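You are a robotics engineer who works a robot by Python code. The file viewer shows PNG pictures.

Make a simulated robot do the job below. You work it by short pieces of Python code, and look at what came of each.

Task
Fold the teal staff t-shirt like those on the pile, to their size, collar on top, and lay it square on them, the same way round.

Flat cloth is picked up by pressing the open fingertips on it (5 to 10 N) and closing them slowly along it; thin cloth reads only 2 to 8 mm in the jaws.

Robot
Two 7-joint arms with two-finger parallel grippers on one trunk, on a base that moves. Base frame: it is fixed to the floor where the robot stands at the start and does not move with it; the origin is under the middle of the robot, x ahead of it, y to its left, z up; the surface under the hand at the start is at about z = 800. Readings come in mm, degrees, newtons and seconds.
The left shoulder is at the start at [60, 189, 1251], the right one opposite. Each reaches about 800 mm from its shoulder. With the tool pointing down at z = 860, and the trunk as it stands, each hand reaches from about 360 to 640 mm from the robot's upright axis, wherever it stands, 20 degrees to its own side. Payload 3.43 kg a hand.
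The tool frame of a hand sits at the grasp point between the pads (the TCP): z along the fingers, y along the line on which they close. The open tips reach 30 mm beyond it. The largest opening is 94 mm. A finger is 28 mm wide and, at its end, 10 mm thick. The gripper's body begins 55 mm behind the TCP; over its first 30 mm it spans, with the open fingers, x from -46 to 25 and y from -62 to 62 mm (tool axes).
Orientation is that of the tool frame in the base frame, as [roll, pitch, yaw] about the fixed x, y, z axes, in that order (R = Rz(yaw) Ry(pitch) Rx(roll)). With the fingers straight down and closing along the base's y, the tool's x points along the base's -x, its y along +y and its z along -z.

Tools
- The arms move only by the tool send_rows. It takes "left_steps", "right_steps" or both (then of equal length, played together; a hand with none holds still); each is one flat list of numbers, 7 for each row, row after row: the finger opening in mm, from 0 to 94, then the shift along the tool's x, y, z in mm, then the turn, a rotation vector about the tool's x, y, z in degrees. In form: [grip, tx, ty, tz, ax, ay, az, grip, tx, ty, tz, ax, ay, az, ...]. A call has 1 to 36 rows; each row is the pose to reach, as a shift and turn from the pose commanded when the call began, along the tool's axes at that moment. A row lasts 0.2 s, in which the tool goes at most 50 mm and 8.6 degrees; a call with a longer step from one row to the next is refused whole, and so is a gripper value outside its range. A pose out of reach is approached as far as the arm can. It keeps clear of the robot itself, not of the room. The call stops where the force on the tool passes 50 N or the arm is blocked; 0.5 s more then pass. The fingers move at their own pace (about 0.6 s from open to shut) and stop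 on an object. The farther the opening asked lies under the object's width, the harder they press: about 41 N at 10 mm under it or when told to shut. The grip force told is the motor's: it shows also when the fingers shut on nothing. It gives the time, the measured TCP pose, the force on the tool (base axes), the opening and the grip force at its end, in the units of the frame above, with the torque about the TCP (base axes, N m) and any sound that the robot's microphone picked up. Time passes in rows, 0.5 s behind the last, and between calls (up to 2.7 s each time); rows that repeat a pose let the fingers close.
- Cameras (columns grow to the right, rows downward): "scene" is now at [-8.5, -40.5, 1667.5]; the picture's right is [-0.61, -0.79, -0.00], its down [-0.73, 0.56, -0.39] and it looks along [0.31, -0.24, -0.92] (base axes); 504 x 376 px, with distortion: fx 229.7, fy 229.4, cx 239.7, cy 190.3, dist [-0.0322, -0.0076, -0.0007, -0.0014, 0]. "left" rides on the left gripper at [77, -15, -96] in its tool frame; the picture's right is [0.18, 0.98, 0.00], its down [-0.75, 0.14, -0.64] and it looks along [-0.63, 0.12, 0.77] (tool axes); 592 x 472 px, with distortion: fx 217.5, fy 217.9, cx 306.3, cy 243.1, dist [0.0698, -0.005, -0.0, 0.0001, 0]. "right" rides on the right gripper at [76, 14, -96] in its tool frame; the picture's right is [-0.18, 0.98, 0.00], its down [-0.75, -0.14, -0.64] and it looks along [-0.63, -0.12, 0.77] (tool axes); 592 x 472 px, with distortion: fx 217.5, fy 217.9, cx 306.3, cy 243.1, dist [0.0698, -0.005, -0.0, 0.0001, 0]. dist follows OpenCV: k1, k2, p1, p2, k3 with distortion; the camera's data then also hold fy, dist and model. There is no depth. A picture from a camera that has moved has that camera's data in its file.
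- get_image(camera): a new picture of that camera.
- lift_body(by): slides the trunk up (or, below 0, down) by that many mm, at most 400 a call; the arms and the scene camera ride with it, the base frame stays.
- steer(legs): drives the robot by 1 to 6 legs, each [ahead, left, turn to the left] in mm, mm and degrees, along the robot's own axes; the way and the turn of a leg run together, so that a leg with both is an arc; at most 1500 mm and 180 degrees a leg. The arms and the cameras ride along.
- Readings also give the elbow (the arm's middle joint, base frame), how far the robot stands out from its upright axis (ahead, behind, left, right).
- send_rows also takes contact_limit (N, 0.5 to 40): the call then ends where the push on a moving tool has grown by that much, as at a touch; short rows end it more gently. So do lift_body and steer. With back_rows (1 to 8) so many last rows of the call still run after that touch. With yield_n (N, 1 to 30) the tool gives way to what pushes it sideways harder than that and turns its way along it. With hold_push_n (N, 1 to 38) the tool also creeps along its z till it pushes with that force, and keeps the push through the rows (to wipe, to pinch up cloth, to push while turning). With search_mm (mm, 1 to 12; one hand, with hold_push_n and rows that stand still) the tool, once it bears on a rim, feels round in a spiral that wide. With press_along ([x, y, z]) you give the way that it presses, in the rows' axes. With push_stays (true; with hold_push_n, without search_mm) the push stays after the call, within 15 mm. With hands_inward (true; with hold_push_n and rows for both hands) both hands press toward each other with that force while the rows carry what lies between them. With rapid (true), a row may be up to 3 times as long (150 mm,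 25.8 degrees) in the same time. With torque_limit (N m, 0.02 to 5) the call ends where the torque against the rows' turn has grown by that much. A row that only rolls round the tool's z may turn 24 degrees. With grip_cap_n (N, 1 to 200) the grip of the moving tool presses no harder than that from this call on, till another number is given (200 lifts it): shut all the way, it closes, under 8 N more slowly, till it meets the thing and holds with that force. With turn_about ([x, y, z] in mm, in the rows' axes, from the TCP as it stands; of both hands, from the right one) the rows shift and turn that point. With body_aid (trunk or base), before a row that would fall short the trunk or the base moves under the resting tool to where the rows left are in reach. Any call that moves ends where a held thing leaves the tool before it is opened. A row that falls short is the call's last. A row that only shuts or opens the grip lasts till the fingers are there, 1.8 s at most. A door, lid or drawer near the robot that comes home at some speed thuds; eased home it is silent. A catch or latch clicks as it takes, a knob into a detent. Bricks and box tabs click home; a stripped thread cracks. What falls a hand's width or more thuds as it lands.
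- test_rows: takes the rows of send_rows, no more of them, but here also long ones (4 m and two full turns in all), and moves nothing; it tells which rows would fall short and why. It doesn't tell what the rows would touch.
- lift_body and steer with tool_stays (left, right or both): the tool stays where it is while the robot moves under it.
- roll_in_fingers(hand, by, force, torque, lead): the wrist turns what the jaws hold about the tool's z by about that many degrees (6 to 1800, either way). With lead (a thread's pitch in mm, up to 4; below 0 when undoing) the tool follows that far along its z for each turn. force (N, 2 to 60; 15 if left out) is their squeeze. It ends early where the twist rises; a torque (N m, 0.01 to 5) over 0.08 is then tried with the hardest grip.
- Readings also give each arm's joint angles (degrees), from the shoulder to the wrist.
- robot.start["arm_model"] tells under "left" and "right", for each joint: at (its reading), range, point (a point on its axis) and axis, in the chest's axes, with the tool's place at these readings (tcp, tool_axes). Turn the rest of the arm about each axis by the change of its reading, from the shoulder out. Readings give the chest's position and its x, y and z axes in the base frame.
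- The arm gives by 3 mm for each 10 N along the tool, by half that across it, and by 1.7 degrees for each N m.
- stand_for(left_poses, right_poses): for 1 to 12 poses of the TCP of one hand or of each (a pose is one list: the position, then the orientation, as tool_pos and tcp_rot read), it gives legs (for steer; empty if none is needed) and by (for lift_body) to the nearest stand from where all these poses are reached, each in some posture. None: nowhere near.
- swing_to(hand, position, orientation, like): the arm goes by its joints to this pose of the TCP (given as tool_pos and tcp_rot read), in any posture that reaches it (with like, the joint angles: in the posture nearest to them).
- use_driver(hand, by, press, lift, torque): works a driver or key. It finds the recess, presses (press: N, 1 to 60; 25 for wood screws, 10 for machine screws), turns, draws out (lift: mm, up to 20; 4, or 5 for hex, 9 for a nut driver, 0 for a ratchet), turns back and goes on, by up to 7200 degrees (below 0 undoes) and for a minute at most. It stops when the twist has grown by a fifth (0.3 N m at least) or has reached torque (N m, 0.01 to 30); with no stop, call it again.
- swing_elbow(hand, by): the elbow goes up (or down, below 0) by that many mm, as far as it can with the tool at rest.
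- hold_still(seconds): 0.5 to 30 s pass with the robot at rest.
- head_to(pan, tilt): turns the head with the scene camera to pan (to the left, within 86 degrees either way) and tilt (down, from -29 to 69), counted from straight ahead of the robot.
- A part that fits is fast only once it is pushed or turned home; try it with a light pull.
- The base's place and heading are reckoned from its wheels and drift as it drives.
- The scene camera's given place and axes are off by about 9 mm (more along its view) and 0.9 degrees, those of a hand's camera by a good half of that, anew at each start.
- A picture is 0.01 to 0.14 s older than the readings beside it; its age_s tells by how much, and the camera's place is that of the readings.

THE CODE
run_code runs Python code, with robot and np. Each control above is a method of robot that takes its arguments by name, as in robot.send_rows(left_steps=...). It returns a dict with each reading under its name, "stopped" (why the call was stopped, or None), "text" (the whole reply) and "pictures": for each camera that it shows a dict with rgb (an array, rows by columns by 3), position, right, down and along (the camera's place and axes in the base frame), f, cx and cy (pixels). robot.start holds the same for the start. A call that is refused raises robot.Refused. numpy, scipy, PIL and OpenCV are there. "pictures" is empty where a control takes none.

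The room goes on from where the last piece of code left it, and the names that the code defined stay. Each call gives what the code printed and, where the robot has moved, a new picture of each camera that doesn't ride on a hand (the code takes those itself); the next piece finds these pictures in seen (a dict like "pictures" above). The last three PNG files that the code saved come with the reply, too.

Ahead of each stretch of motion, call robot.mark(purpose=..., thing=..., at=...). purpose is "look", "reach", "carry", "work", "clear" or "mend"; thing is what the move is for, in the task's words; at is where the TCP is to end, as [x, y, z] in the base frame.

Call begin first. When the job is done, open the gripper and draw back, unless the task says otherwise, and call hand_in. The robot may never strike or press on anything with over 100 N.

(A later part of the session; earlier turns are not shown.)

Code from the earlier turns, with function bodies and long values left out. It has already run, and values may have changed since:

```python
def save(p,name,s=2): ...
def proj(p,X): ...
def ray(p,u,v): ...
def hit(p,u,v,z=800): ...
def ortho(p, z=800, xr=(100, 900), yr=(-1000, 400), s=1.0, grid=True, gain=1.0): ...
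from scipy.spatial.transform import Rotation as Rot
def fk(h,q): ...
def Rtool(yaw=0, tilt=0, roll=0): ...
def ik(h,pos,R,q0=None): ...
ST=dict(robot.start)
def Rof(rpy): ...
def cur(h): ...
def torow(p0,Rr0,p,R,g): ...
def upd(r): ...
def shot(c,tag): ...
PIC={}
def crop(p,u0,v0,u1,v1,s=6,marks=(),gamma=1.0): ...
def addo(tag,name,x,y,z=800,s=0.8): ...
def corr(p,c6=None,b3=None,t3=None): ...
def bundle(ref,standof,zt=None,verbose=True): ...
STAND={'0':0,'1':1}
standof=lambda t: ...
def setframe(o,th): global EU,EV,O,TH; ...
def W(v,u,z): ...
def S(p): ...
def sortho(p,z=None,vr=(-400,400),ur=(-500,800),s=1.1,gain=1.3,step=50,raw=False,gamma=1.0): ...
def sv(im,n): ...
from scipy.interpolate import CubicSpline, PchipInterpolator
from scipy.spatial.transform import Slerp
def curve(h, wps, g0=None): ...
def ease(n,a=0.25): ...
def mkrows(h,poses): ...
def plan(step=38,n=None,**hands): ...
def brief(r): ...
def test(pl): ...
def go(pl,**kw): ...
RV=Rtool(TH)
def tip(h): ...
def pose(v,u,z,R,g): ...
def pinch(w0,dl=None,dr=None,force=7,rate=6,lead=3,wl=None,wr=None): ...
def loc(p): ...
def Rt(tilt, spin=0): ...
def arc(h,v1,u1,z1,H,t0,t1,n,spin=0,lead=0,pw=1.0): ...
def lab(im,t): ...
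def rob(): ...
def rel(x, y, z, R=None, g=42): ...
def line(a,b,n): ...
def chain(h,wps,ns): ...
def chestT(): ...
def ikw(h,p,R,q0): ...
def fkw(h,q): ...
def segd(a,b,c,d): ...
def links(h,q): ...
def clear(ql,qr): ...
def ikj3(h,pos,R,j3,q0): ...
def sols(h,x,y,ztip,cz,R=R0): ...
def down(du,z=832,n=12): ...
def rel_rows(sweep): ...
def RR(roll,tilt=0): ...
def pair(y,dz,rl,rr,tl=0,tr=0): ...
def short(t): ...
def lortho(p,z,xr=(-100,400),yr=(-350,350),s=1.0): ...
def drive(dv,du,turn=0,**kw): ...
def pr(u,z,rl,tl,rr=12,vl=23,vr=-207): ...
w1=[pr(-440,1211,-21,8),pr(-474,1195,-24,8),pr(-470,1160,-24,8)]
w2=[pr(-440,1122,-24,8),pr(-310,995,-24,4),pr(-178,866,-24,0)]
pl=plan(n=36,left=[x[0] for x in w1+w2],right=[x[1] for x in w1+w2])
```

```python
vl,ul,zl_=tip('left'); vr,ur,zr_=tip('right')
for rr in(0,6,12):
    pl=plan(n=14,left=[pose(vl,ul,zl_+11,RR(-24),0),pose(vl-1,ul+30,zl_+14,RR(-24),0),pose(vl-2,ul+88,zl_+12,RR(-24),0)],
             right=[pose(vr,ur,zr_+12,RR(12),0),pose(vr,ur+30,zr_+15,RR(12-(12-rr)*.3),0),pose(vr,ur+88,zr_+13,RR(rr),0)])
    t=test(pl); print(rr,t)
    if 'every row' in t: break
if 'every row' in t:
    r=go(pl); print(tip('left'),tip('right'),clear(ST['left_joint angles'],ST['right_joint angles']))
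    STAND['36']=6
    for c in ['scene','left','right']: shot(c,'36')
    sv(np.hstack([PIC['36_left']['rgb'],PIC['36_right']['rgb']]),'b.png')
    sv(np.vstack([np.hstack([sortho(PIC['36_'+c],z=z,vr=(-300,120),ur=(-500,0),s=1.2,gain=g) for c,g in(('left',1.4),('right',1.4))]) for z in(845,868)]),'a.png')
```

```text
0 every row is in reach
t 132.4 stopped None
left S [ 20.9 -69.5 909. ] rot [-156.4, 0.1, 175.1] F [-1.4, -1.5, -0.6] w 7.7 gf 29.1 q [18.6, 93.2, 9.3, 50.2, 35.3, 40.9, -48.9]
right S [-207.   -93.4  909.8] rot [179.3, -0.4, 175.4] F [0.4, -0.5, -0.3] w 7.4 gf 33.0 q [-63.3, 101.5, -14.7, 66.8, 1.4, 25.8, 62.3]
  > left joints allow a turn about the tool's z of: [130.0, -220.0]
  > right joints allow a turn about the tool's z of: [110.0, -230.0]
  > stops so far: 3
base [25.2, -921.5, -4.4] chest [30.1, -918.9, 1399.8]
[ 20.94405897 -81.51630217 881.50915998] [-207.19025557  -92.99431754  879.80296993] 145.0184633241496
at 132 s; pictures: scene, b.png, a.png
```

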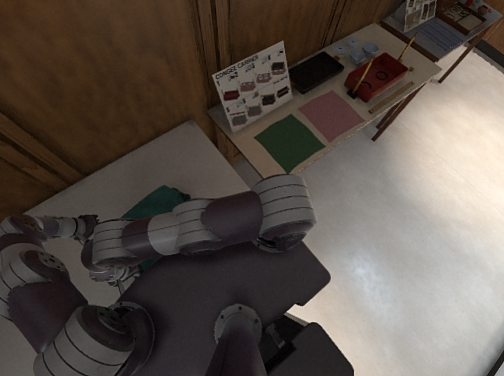

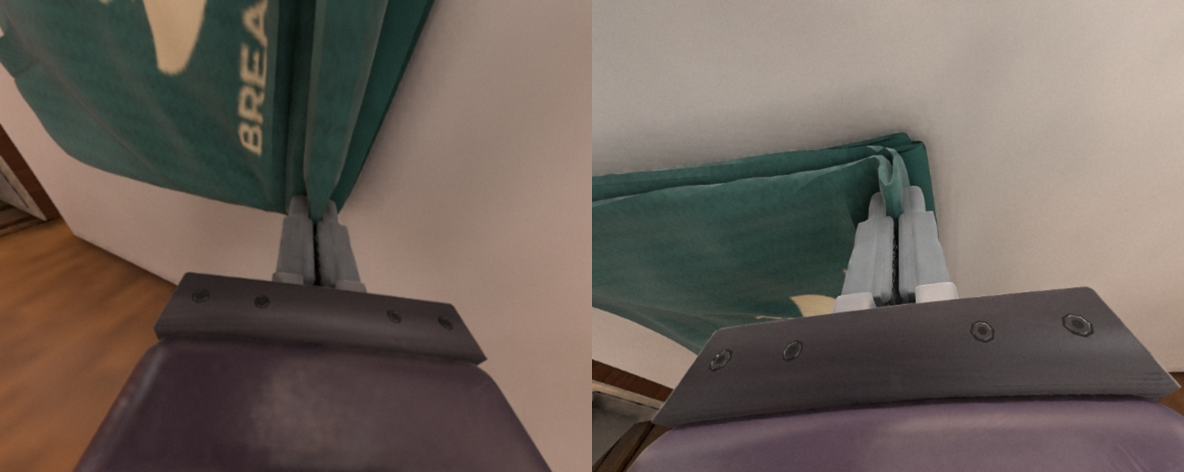

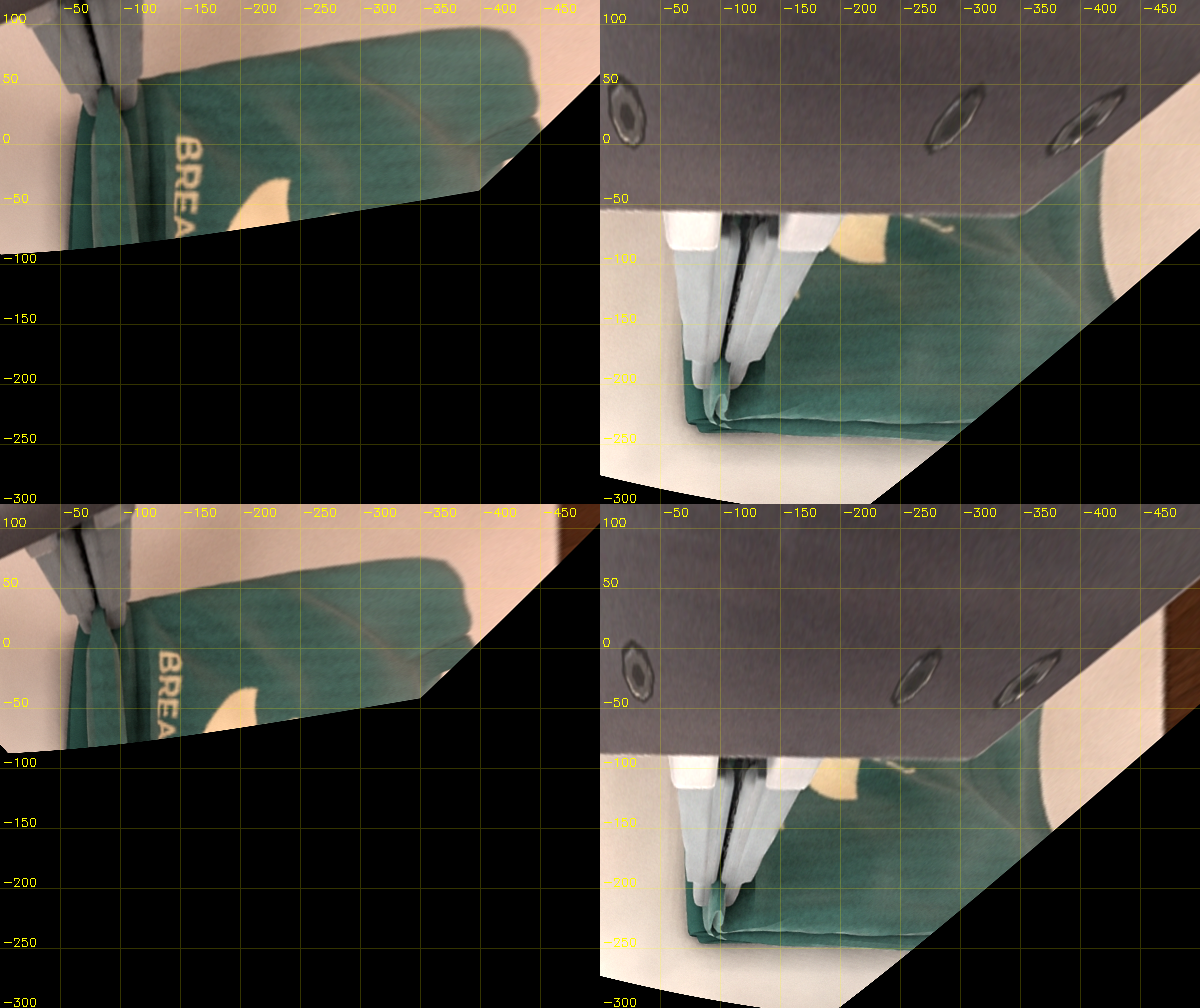

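```python
sv(np.hstack([crop(PIC['36_scene'],90,165,210,290,6,gamma=.5),crop(PIC['33_scene'],90,165,210,290,6,gamma=.5)]),'c.png')
sv(np.hstack([sortho(PIC['36_scene'],z=860,vr=(-280,120),ur=(-480,0),s=1.5,gain=2.2),sortho(PIC['33_scene'],z=842,vr=(-280,120),ur=(-480,0),s=1.5,gain=2.2)]),'a.png')
sv(np.hstack([crop(PIC['36_left'],0,0,330,260,2,gamma=.7),crop(PIC['36_right'],0,110,370,370,2,gamma=.6)]),'b.png')
```

```text
at 132 s; pictures: c.png, a.png, b.png
```

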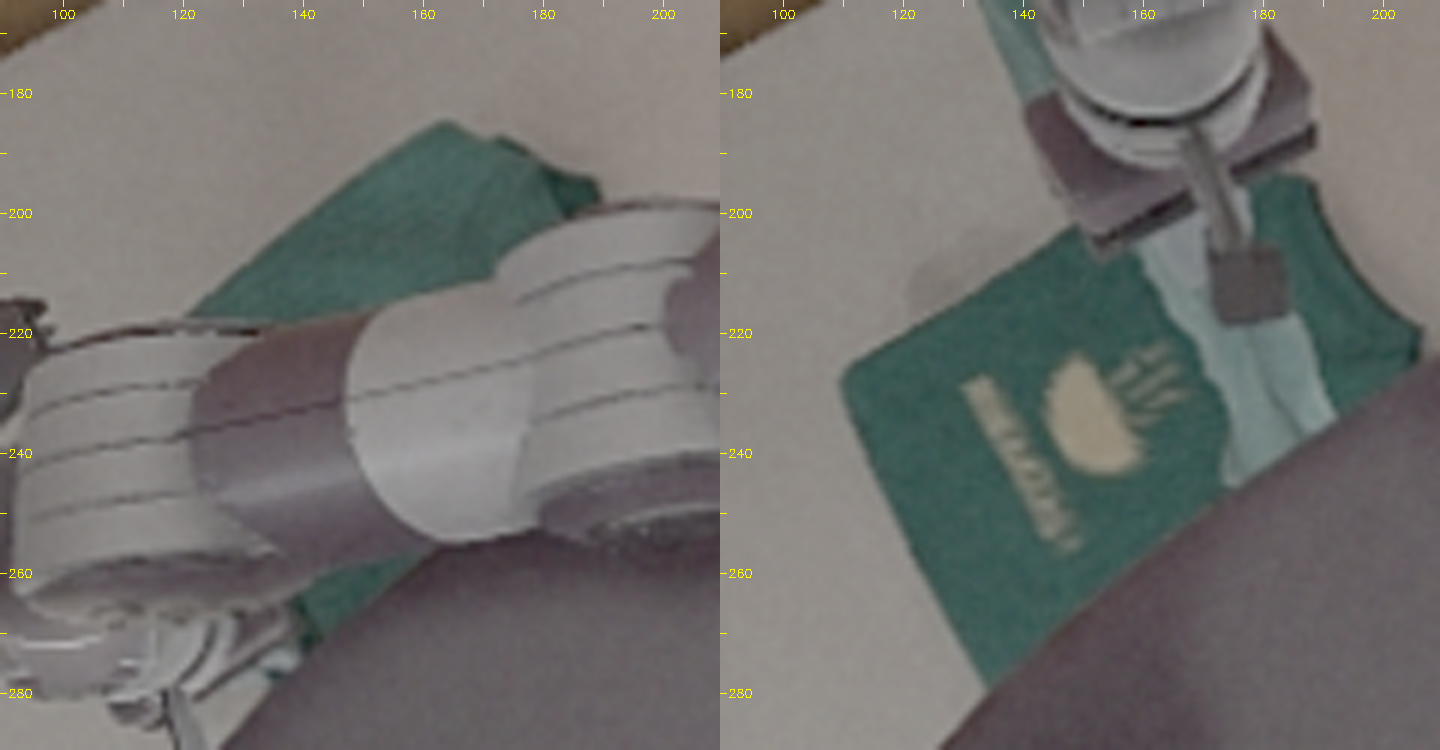

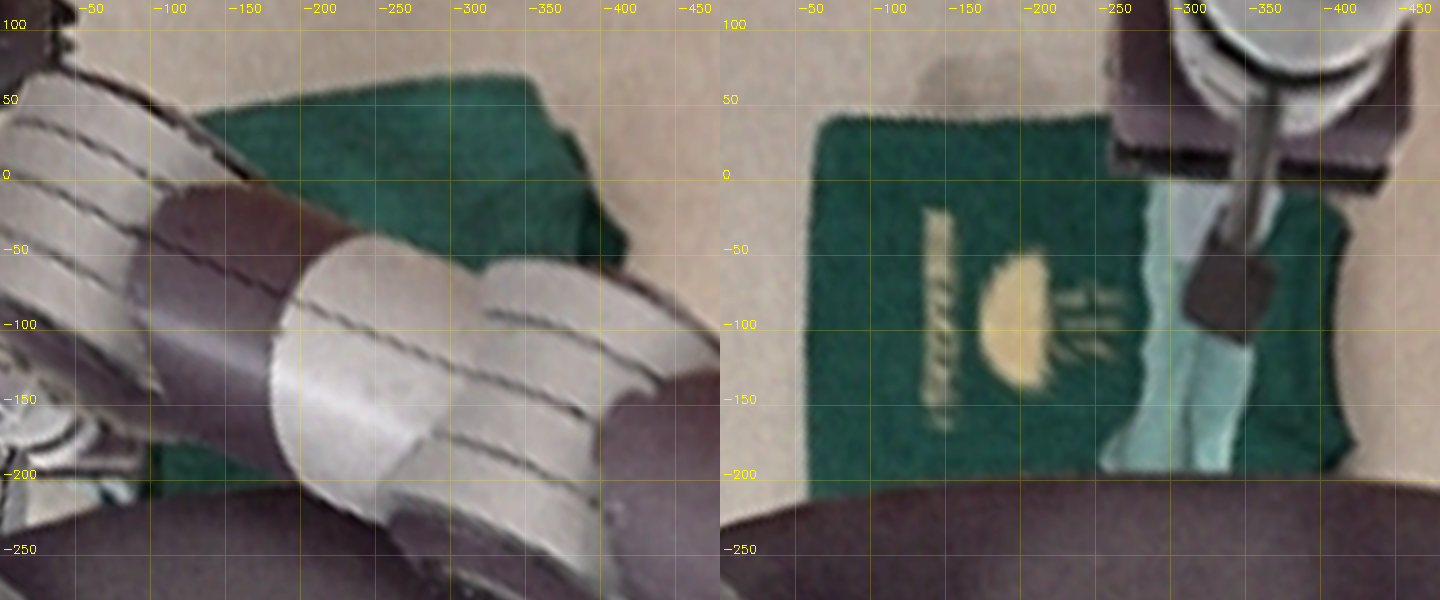

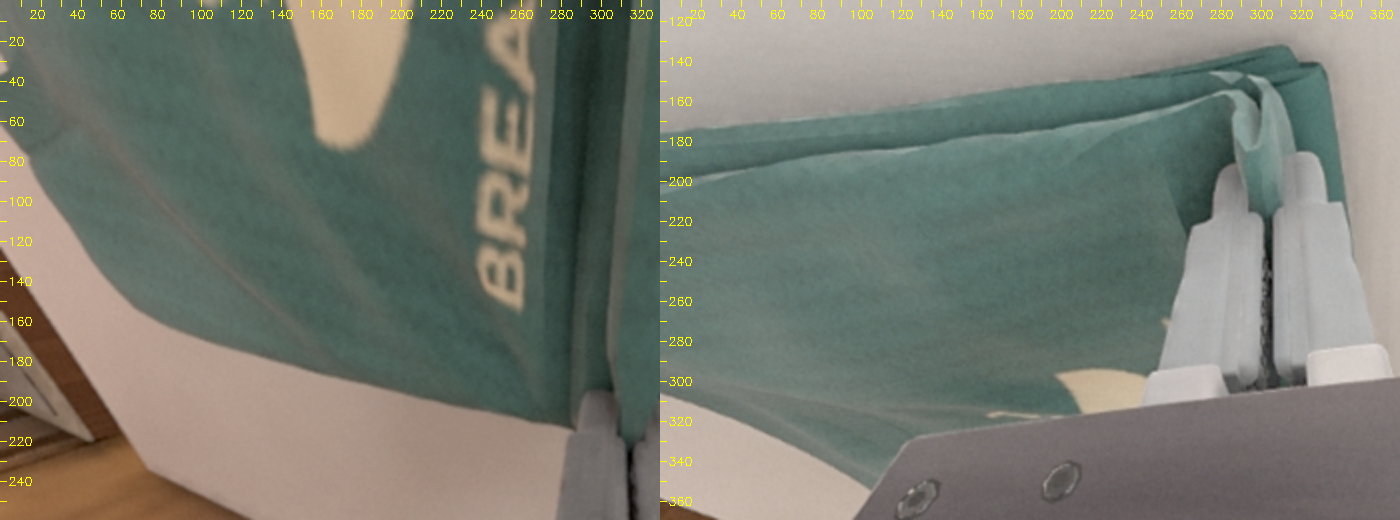

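```python
vl,ul,zl_=tip('left'); vr,ur,zr_=tip('right')
L=[pose(vl,ul-2,zl_-4,RR(-24),0),pose(vl,ul-4,zl_-5,RR(-24),22),pose(vl,ul-2,zl_-4,RR(-24),46),pose(vl,ul+2,zl_+6,RR(-24),52),pose(vl,ul+10,zl_+26,RR(-24),56),pose(vl,ul+18,zl_+52,RR(-22),60)]
R=[pose(vr,ur-2,zr_-4,RR(-1),0),pose(vr,ur-3,zr_-5,RR(-1),22),pose(vr,ur,zr_-4,RR(-1),46),pose(vr,ur+2,zr_+6,RR(-1),52),pose(vr,ur,zr_+26,RR(0),56),pose(vr,ur-8,zr_+52,RR(0),60)]
def cont(last,wps,n):
    P=np.array([last[0]]+[w[0] for w in wps]); d=np.r_[0,np.cumsum(np.linalg.norm(np.diff(P,axis=0),axis=1))]; d/=d[-1]
    cs=PchipInterpolator(d,P); sl=Slerp(d,Rot.from_matrix([last[1]]+[w[1] for w in wps])); G=[last[2]]+[w[2] for w in wps]
    t=(np.arange(n)+.5)/n; w=np.minimum(1,(1-t)/.3+.1); s=np.clip(np.cumsum(w)/w.sum(),0,1)
    return [(cs(x),sl(x).as_matrix(),np.interp(x,d,G)) for x in s]
L+=cont(L[-1],[pose(-10,-60,1020,RR(-12),80),pose(-60,-90,1110,RR(0),94)],13)
R+=cont(R[-1],[pose(-195,-190,1020,RR(0),80),pose(-160,-340,1110,RR(0),94)],13)
pl=dict(left=L,right=R); t=test(pl); print(t)
if 'every row' in t:
    robot.mark(purpose='clear',thing='teal staff t-shirt',at=L[-1][0].tolist())
    r=go(pl); print(tip('left'),tip('right'))
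    STAND['37']=6
    for c in ['scene','left','right']: shot(c,'37')
    sv(np.hstack([PIC['37_left']['rgb'],PIC['37_right']['rgb']]),'b.png')
    sv(np.hstack([sortho(PIC['37_'+c],z=862,vr=(-300,130),ur=(-480,0),s=1.08,gain=g) for c,g in(('scene',2.2),('left',1.4),('right',1.4))]),'a.png')
```

```text
right hand would fall short: row 1, 2, 3 (row 1: the arm would meet the robot's body; short by 3.0 mm and 1.0 degrees; another posture of the arm reaches the last pose; with body_aid the robot looks for a place from which the rows are in reach)
at 132 s; pictures: scene
```

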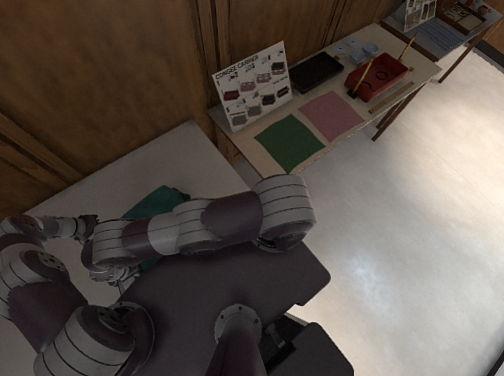

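```python
R[:4]=[pose(vr,ur-2,zr_+1,RR(0),0),pose(vr,ur-4,zr_+1,RR(0),22),pose(vr,ur-3,zr_+2,RR(0),46),pose(vr,ur-1,zr_+9,RR(0),52)]
pl=dict(left=L,right=R); t=test(pl); print(t)
if 'every row' in t:
    robot.mark(purpose='clear',thing='teal staff t-shirt',at=L[-1][0].tolist())
    r=go(pl); print(tip('left'),tip('right'))
    STAND['37']=6
    for c in ['scene','left','right']: shot(c,'37')
    sv(np.hstack([PIC['37_left']['rgb'],PIC['37_right']['rgb']]),'b.png')
    sv(np.hstack([sortho(PIC['37_'+c],z=862,vr=(-300,130),ur=(-480,0),s=1.08,gain=g) for c,g in(('scene',2.2),('left',1.4),('right',1.4))]),'a.png')
```

```text
every row is in reach
t 136.6 stopped None
left S [ -59.   -91.3 1139.9] rot [179.7, -0.1, 175.1] F [-0.1, -0.1, -0.5] w 93.6 gf 0.1 q [7.0, 35.3, 19.8, 106.9, -1.0, 18.1, -6.5]
right S [-161.4 -341.1 1140.8] rot [179.9, 0.1, 175.2] F [0.4, 0.2, 0.3] w 92.2 gf 0.1 q [-34.5, 44.6, -4.1, 133.1, 0.2, 6.2, 34.6]
  > left joints allow a turn about the tool's z of: [160.0, -180.0]
  > right joints allow a turn about the tool's z of: [140.0, -210.0]
  > stops so far: 3
base [25.2, -921.5, -4.4] chest [29.7, -920.6, 1399.8]
[ -59.09411042  -91.14553929 1109.90045692] [-161.3529705  -341.08501102 1110.80009139]
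at 137 s; pictures: scene, b.png, a.png
```

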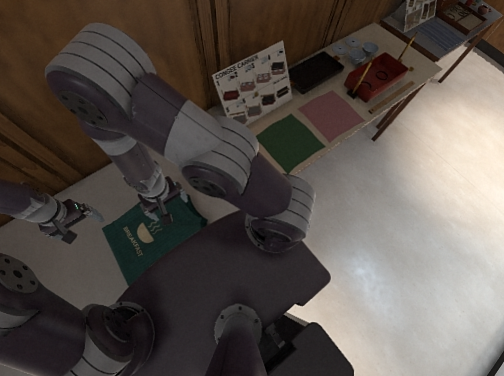

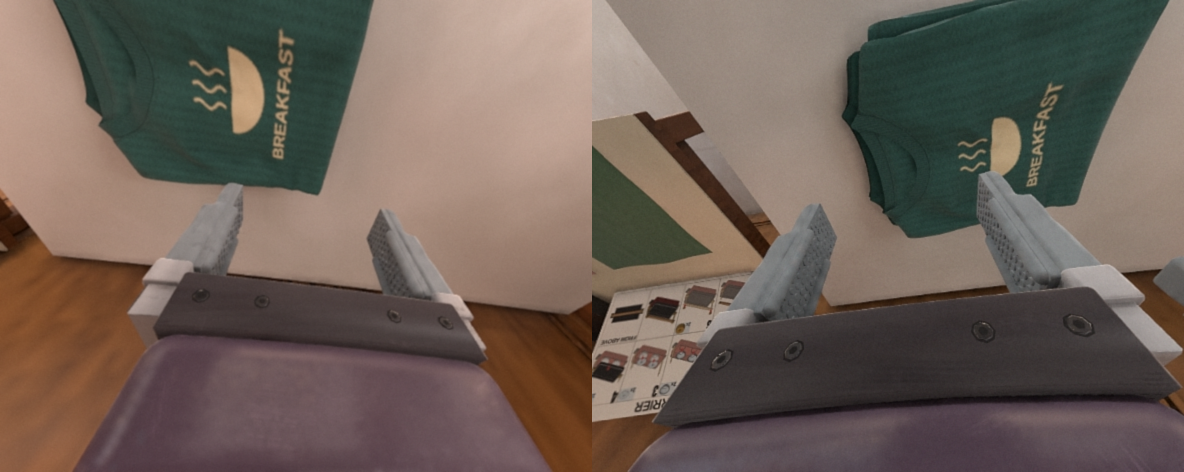

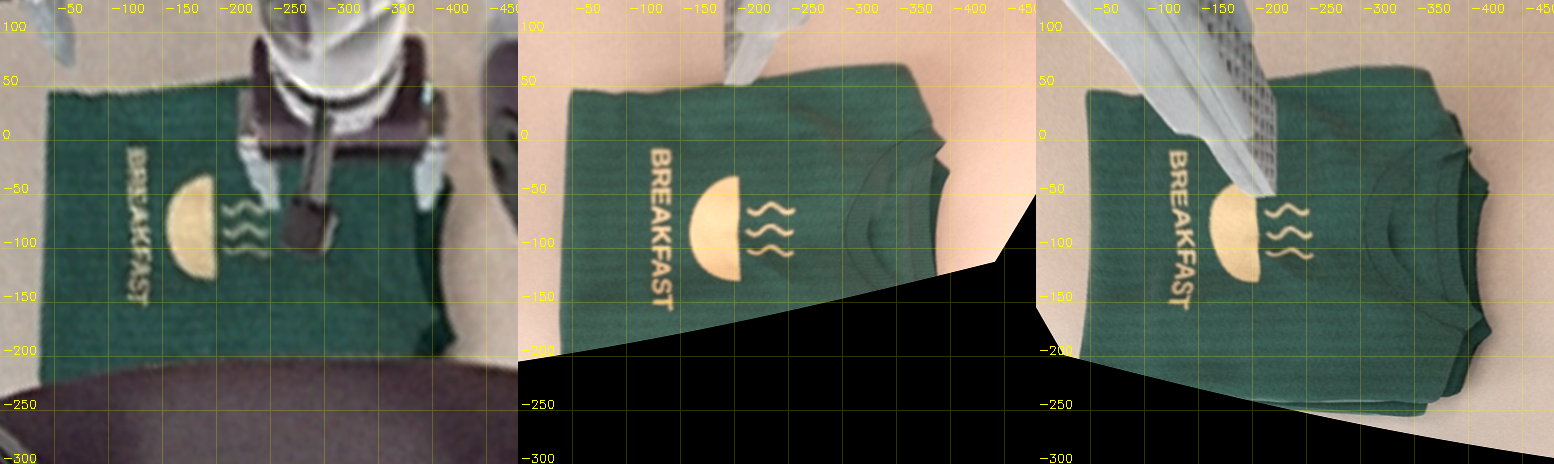

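```python
sv(sortho(PIC['37_right'],z=860,vr=(-290,110),ur=(-460,-10),s=2.4,gain=1.5,gamma=.9),'c.png')
RLp=Rt(15); RRp=Rt(-10)
pl=plan(step=30,left=[pose(70,-240,990,Rt(12),94),pose(102,-286,905,RLp,94),pose(104,-288,856,RLp,94)],
        right=[pose(-245,-310,990,Rt(-8),94),pose(-283,-296,900,RRp,94),pose(-286,-295,841,RRp,94)])
t=test(pl); print(len(pl['left']),t)
```

```text
16 every row is in reach
at 137 s; pictures: scene, c.png
```

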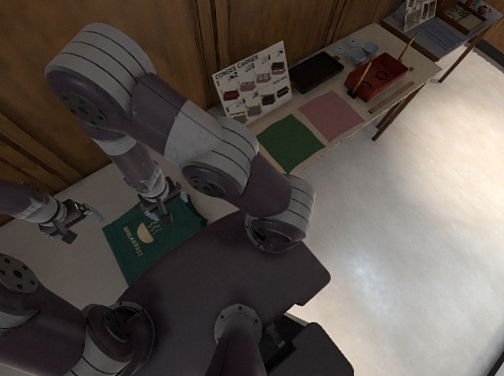

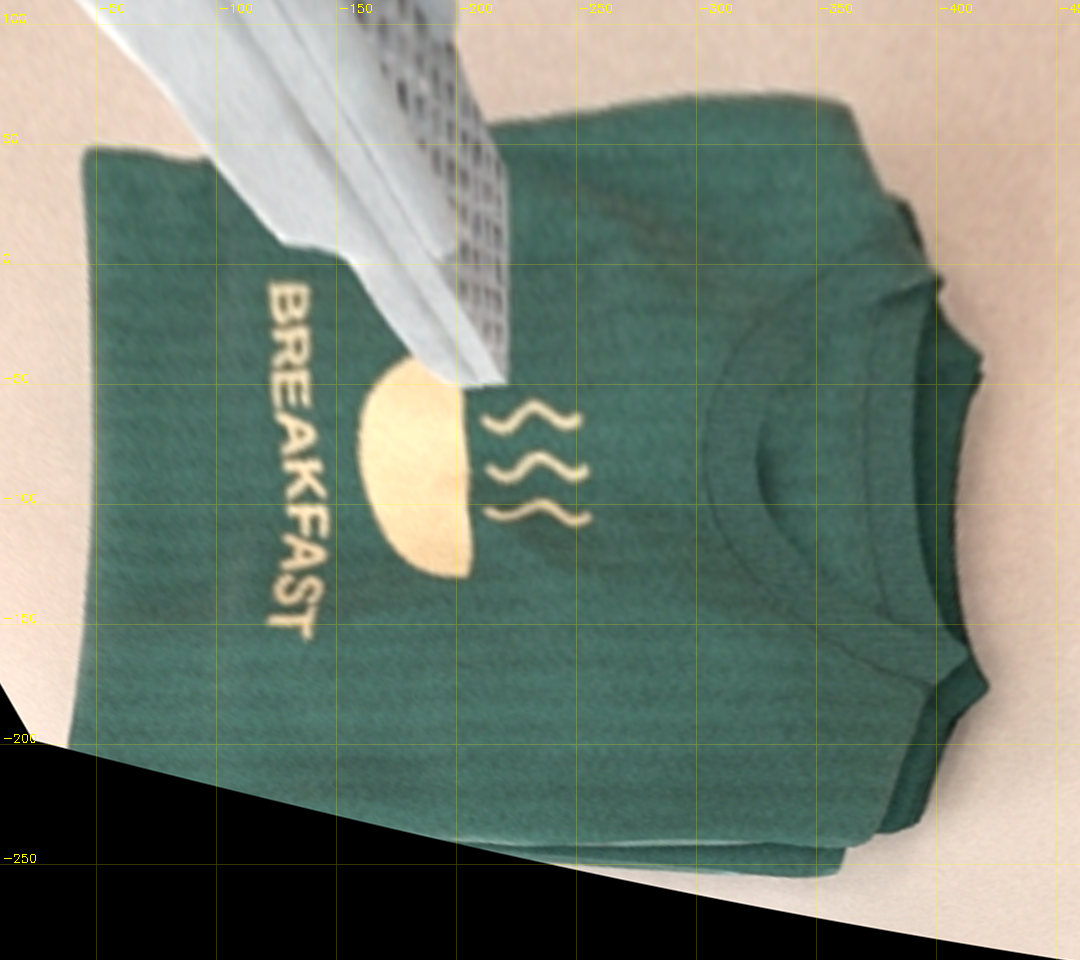

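```python
robot.mark(purpose='mend',thing='teal staff t-shirt (pat its edges in to the pile)',at=pl['left'][-1][0].tolist())
r=go(pl); print(tip('left'),tip('right'),clear(ST['left_joint angles'],ST['right_joint angles']))
STAND['38']=6
for c in ['scene','left','right']: shot(c,'38')
sv(np.hstack([PIC['38_left']['rgb'],PIC['38_right']['rgb']]),'b.png')
sv(np.vstack([np.hstack([sortho(PIC['38_left'],z=z,vr=(-40,130),ur=(-440,-140),s=2.4,step=25),sortho(PIC['38_right'],z=z,vr=(-310,-140),ur=(-440,-140),s=2.4,step=25)]) for z in(848,865)]),'a.png')
```

```text
t 141.0 stopped None
left S [  96.8 -287.9  885.1] rot [-179.9, 14.9, 175.5] F [-0.2, -0.3, 0.3] w 93.6 gf 0.0 q [-18.3, 103.2, 4.3, 36.4, -12.2, 22.2, 29.0]
right S [-279.7 -294.8  870.9] rot [-179.9, -10.1, 175.1] F [0.3, -0.1, -0.3] w 92.2 gf 0.0 q [-52.3, 65.3, 60.9, 55.4, 60.8, 9.1, -8.1]
  > left joints allow a turn about the tool's z of: [200.0, -140.0]
  > right joints allow a turn about the tool's z of: [10.0, -60.0]
  > stops so far: 3
base [25.2, -921.5, -4.4] chest [29.9, -920.8, 1399.8]
[ 104.48492295 -287.89399173  856.10876178] [-284.91221567 -294.80837911  841.36494959] 119.70897503728239
at 141 s; pictures: scene, b.png, a.png
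```

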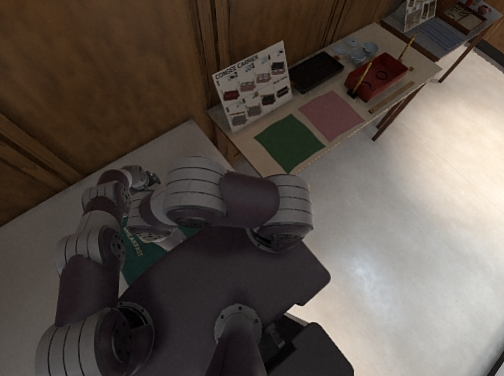

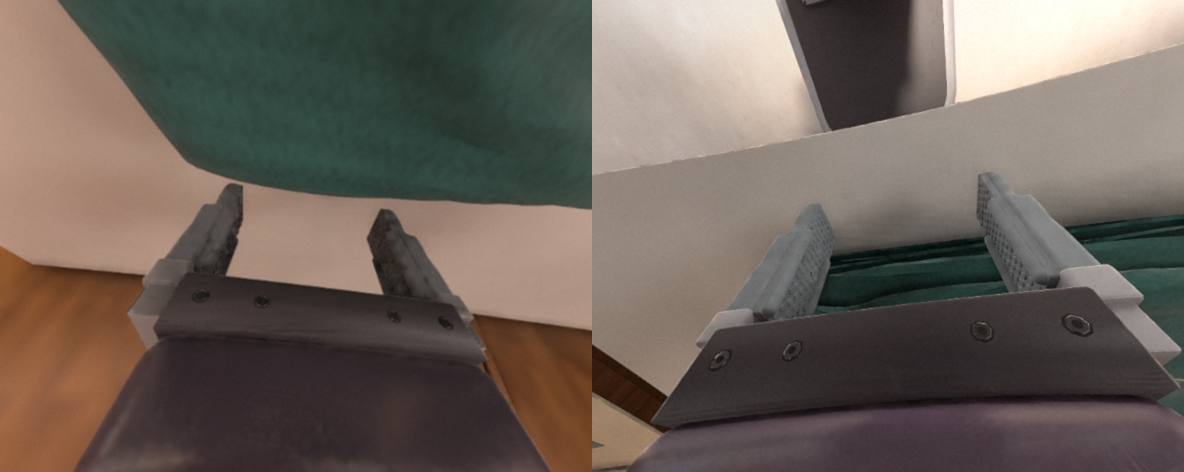

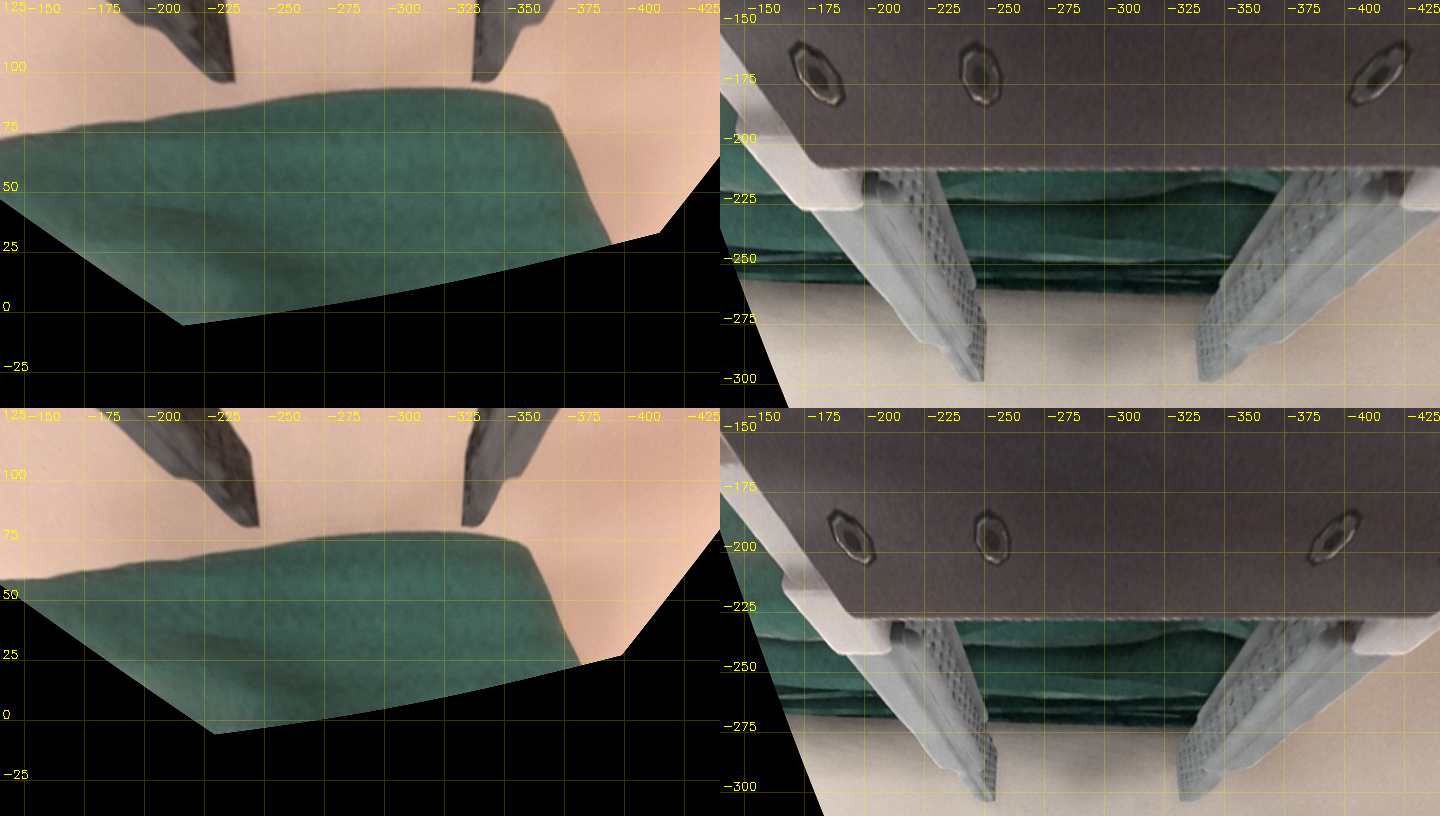

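```python
for rl,tl,tr in((-7,12,-4),(-7,12,-8),(0,12,-4),(-10,15,-10)):
    pl=plan(n=8,left=[pose(80,-288,859,RR(rl*.6,(15+tl)/2),94),pose(58,-288,860,RR(rl,tl),94)],right=[pose(-268,-295,842,Rt((-10+tr)/2),94),pose(-251,-295,843,Rt(tr),94)])
    t=test(pl); print(rl,tl,tr,t)
    if 'every row' in t: break
if 'every row' in t:
    r=go(pl,contact_limit=4); print(tip('left'),tip('right'),clear(ST['left_joint angles'],ST['right_joint angles']))
    STAND['39']=6
    for c in ['scene','left','right']: shot(c,'39')
    sv(np.hstack([PIC['39_left']['rgb'],PIC['39_right']['rgb']]),'b.png')
```

```text
-7 12 -4 every row is in reach
t 143.9 stopped stopped in row 8 (left hand): the force on the tool changed by as much as was asked; the commanded pose now lies on the row's line, as far along as the tool got
left S [  53.8 -284.4  889.6] rot [-173.3, 12.3, 174.9] F [0.1, -0.4, 0.1] w 93.6 gf 0.2 q [-16.3, 89.9, 16.0, 50.4, 17.7, 10.4, -2.2]
right S [-250.7 -295.   872.4] rot [-179.6, -4.1, 175.1] F [-0.8, -0.1, 0.5] w 92.2 gf 0.2 q [-51.3, 64.9, 59.8, 56.3, 59.5, 3.3, -7.7]
  > left joints allow a turn about the tool's z of: [180.0, -180.0]
  > right joints allow a turn about the tool's z of: [120.0, -100.0]
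  > stops so far: 3
  > stopped in row 8 (left hand): the force on the tool changed by as much as was asked; the commanded pose now lies on the row's line, as far along as the tool got
base [25.2, -921.5, -4.4] chest [29.8, -920.8, 1399.8]
[  60.16287106 -287.95751093  860.48881037] [-252.88012706 -295.17980844  842.47750572] 129.73084640962313
at 144 s; pictures: scene, b.png
```

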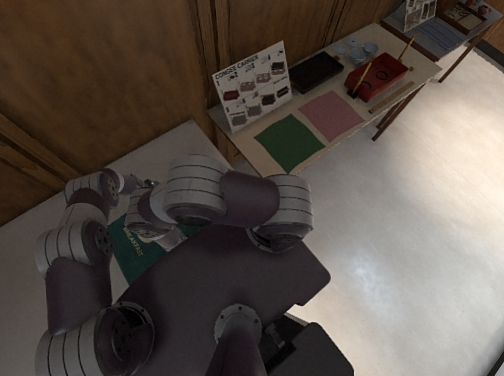

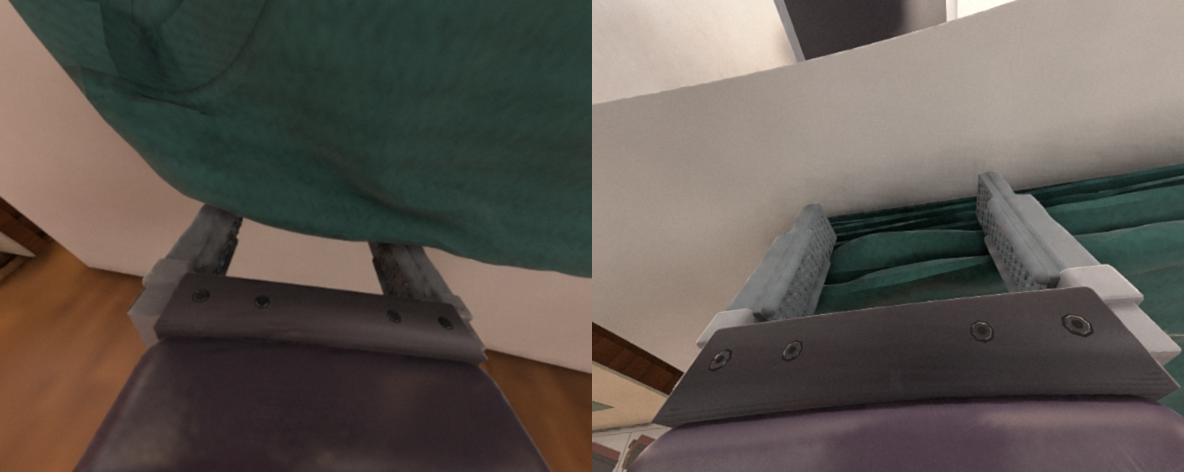

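```python
pl=plan(step=30,left=[pose(76,-287,866,RR(-7,12),94),pose(86,-275,920,RR(-7,12),94),pose(40,-200,1030,RR(-4,8),94),pose(-60,-110,1110,RV,94)],
        right=[pose(-268,-295,848,Rt(-6),94),pose(-274,-298,905,Rt(-6),94),pose(-240,-320,1020,Rt(-4),94),pose(-195,-340,1110,Rt(-3),94)])
t=test(pl); print(len(pl['left']),t)
if 'every row' in t:
    robot.mark(purpose='clear',thing='teal staff t-shirt',at=pl['left'][-1][0].tolist())
    r=go(pl); print(tip('left'),tip('right'))
    STAND['40']=6
    for c in ['scene','left','right']: shot(c,'40')
    sv(np.hstack([PIC['40_left']['rgb'],PIC['40_right']['rgb']]),'b.png')
    sv(np.hstack([sortho(PIC['40_'+c],z=865,vr=(-300,130),ur=(-480,0),s=1.55,gain=g) for c,g in(('left',1.4),('right',1.4))]),'a.png')
    sv(sortho(PIC['40_scene'],z=865,vr=(-300,130),ur=(-480,0),s=1.55,gain=2.2),'c.png')
```

```text
16 every row is in reach
t 148.2 stopped None
left S [ -61.  -109.1 1139.8] rot [180.0, 0.0, 175.3] F [-0.2, -0.3, -0.1] w 93.6 gf 0.2 q [4.4, 31.3, 26.6, 103.5, 0.0, 18.5, -4.6]
right S [-193.8 -340.8 1139.6] rot [179.7, -3.1, 175.4] F [-0.1, -0.2, -0.4] w 92.2 gf 0.1 q [-36.8, 40.2, 3.3, 132.9, 20.2, 6.1, 16.8]
  > left joints allow a turn about the tool's z of: [160.0, -170.0]
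  > right joints allow a turn about the tool's z of: [160.0, -200.0]
  > stops so far: 3
base [25.2, -921.5, -4.4] chest [29.6, -920.4, 1399.8]
[ -60.97306096 -109.12385549 1109.8       ] [-195.46561412 -340.66950265 1109.64431052]
at 148 s; pictures: scene, b.png, a.png, c.png
```

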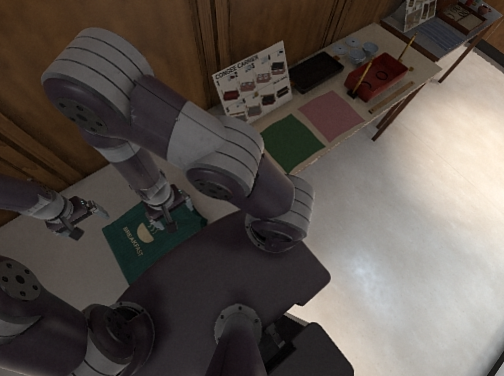

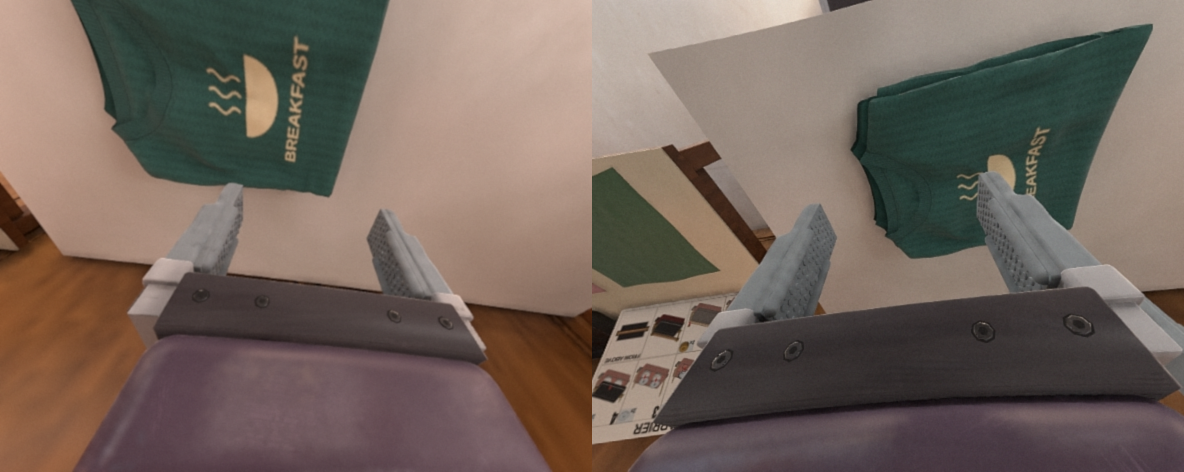

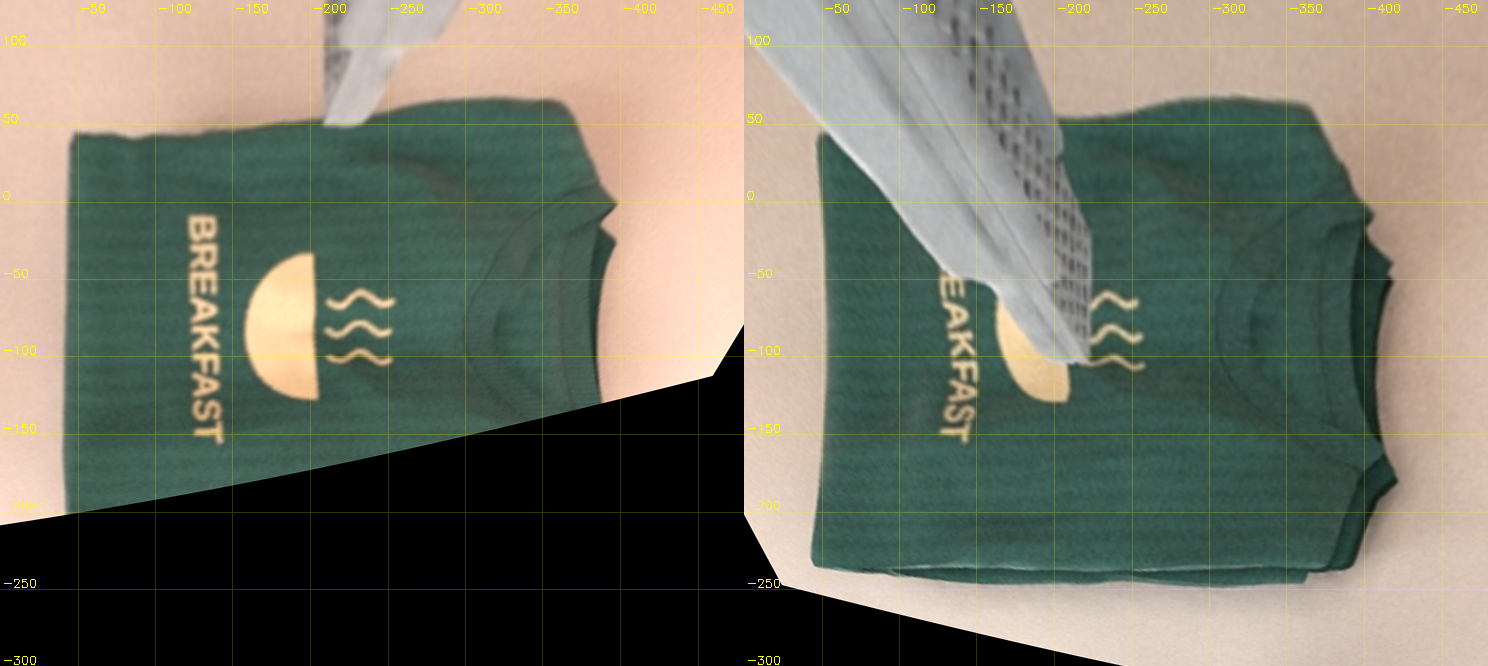

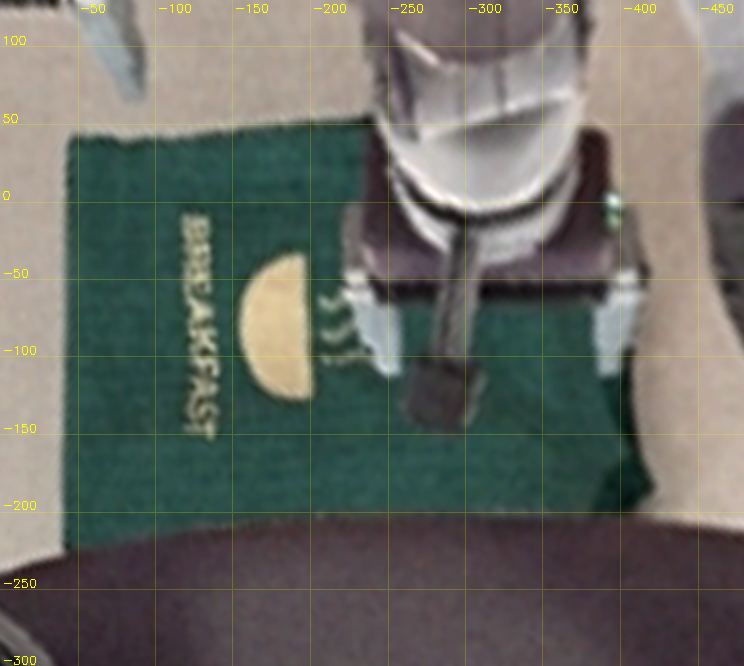

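```python
pl=plan(step=32,left=[pose(10,-270,960,RR(-2),66),pose(28,-308,876,RV,60)],right=[pose(-184,-372,950,RR(3),20),pose(-180,-381,864,RR(5),8)])
t=test(pl); print(len(pl['left']),t)
if 'every row' in t:
    robot.mark(purpose='mend',thing='teal staff t-shirt (slide the far shoulder in)',at=W(3,-318,892).tolist())
    r=go(pl)
    if not r['stopped']:
        r=upd(robot.send_rows(left_steps=[60,0,0,0,0,0,0]*7,right_steps=[8,0,0,0,0,0,0]*7,hold_push_n=4)); brief(r)
    print(tip('left'),tip('right'),clear(ST['left_joint angles'],ST['right_joint angles']))
    STAND['41']=6
    for c in ['left','right']: shot(c,'41')
    sv(np.hstack([PIC['41_left']['rgb'],PIC['41_right']['rgb']]),'b.png')
```

```text
13 every row is in reach
t 152.3 stopped None
left S [  27.5 -309.8  906.3] rot [179.8, -0.1, 175.6] F [-0.3, -0.1, 0.2] w 60.3 gf 0.1 q [-21.5, 91.6, 11.3, 46.2, -0.3, 31.0, 21.7]
right S [-179.7 -384.1  893.6] rot [174.9, -0.1, 175.4] F [-0.1, -0.5, 0.0] w 8.2 gf 0.1 q [-25.8, 48.2, 90.4, 35.4, 50.6, 5.9, -24.3]
  > left joints allow a turn about the tool's z of: [190.0, -150.0]
  > right joints allow a turn about the tool's z of: [310.0, -170.0]
  > stops so far: 3
base [25.2, -921.5, -4.4] chest [29.9, -921.6, 1399.8]
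t 154.2 stopped None
left S [  27.6 -309.5  900.6] rot [179.8, -0.1, 175.6] F [-0.1, 0.3, 1.9] w 60.3 gf 0.1 q [-21.4, 93.4, 10.5, 44.6, -0.4, 31.6, 21.7]
right S [-179.1 -383.4  889.3] rot [174.9, -0.1, 175.4] F [-2.0, 0.2, 2.6] w 8.2 gf 0.2 q [-25.8, 49.8, 89.6, 34.5, 50.5, 6.0, -24.3]
  > left joints allow a turn about the tool's z of: [190.0, -150.0]
  > right joints allow a turn about the tool's z of: [310.0, -170.0]
  > stops so far: 3
base [25.2, -921.5, -4.4] chest [29.3, -921.4, 1399.9]
[  27.56898628 -309.37116829  870.60022846] [-179.12174812 -380.77811105  859.41881355] 194.5744921727153
at 154 s; pictures: scene, b.png
```

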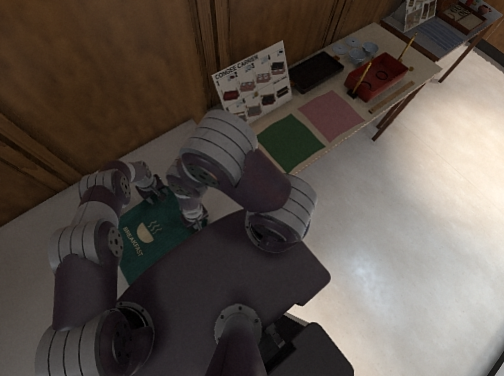

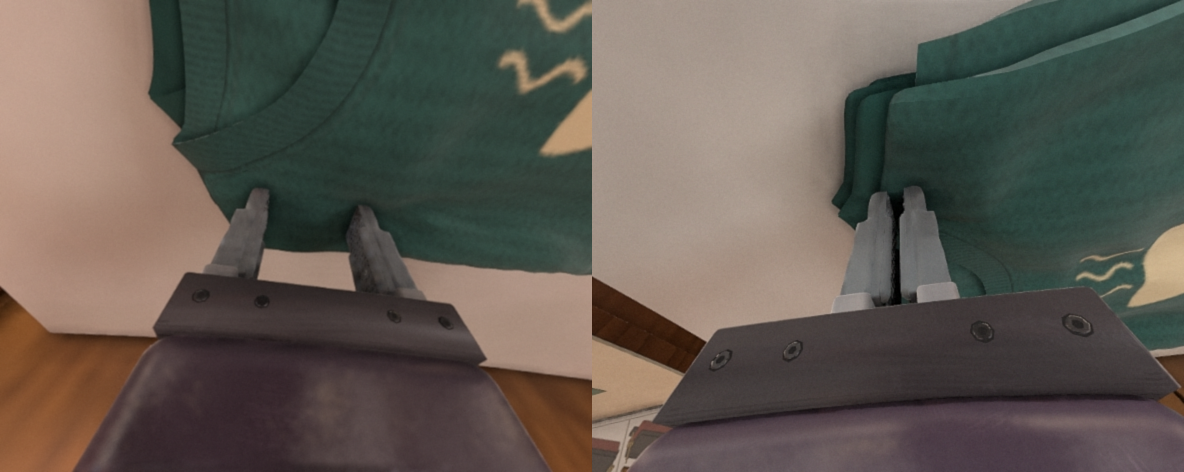

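```python
vl,ul,zl_=tip('left'); vr,ur,zr_=tip('right')
ss=np.r_[0,ease(9)]
pl=dict(left=[pose(vl-25*s,ul-8*s,zl_,RV,60) for s in ss],right=[pose(vr-8*s,ur-8*s,zr_,RR(5),8) for s in ss])
t=test(pl); print(t)
if 'every row' in t:
    r=go(pl,hold_push_n=4); print(tip('left'),tip('right'))
    STAND['42']=6
    for c in ['left','right']: shot(c,'42')
    sv(np.hstack([PIC['42_left']['rgb'],PIC['42_right']['rgb']]),'b.png')
    sv(np.hstack([sortho(PIC[t],z=872,vr=(-80,110),ur=(-440,-140),s=2.4,step=25) for t in('41_left','42_left')]),'a.png')
```

```text
every row is in reach
t 156.6 stopped None
left S [   4.7 -317.   898.8] rot [-180.0, 0.6, 175.0] F [2.5, 0.6, 3.6] w 60.3 gf 0.1 q [-23.4, 88.6, 15.0, 50.5, -0.6, 25.3, 23.4]
right S [-185.4 -390.   888.9] rot [174.8, 0.2, 175.4] F [0.9, 1.8, 4.7] w 8.0 gf 0.1 q [-25.1, 48.2, 94.2, 31.4, 51.3, 5.9, -25.8]
  > left joints allow a turn about the tool's z of: [190.0, -150.0]
  > right joints allow a turn about the tool's z of: [310.0, -160.0]
  > stops so far: 3
base [25.2, -921.5, -4.4] chest [29.8, -920.9, 1399.9]
[   4.98057172 -317.00369647  868.80164492] [-185.34489678 -387.27632282  859.02365006]
at 157 s; pictures: scene, b.png, a.png
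```

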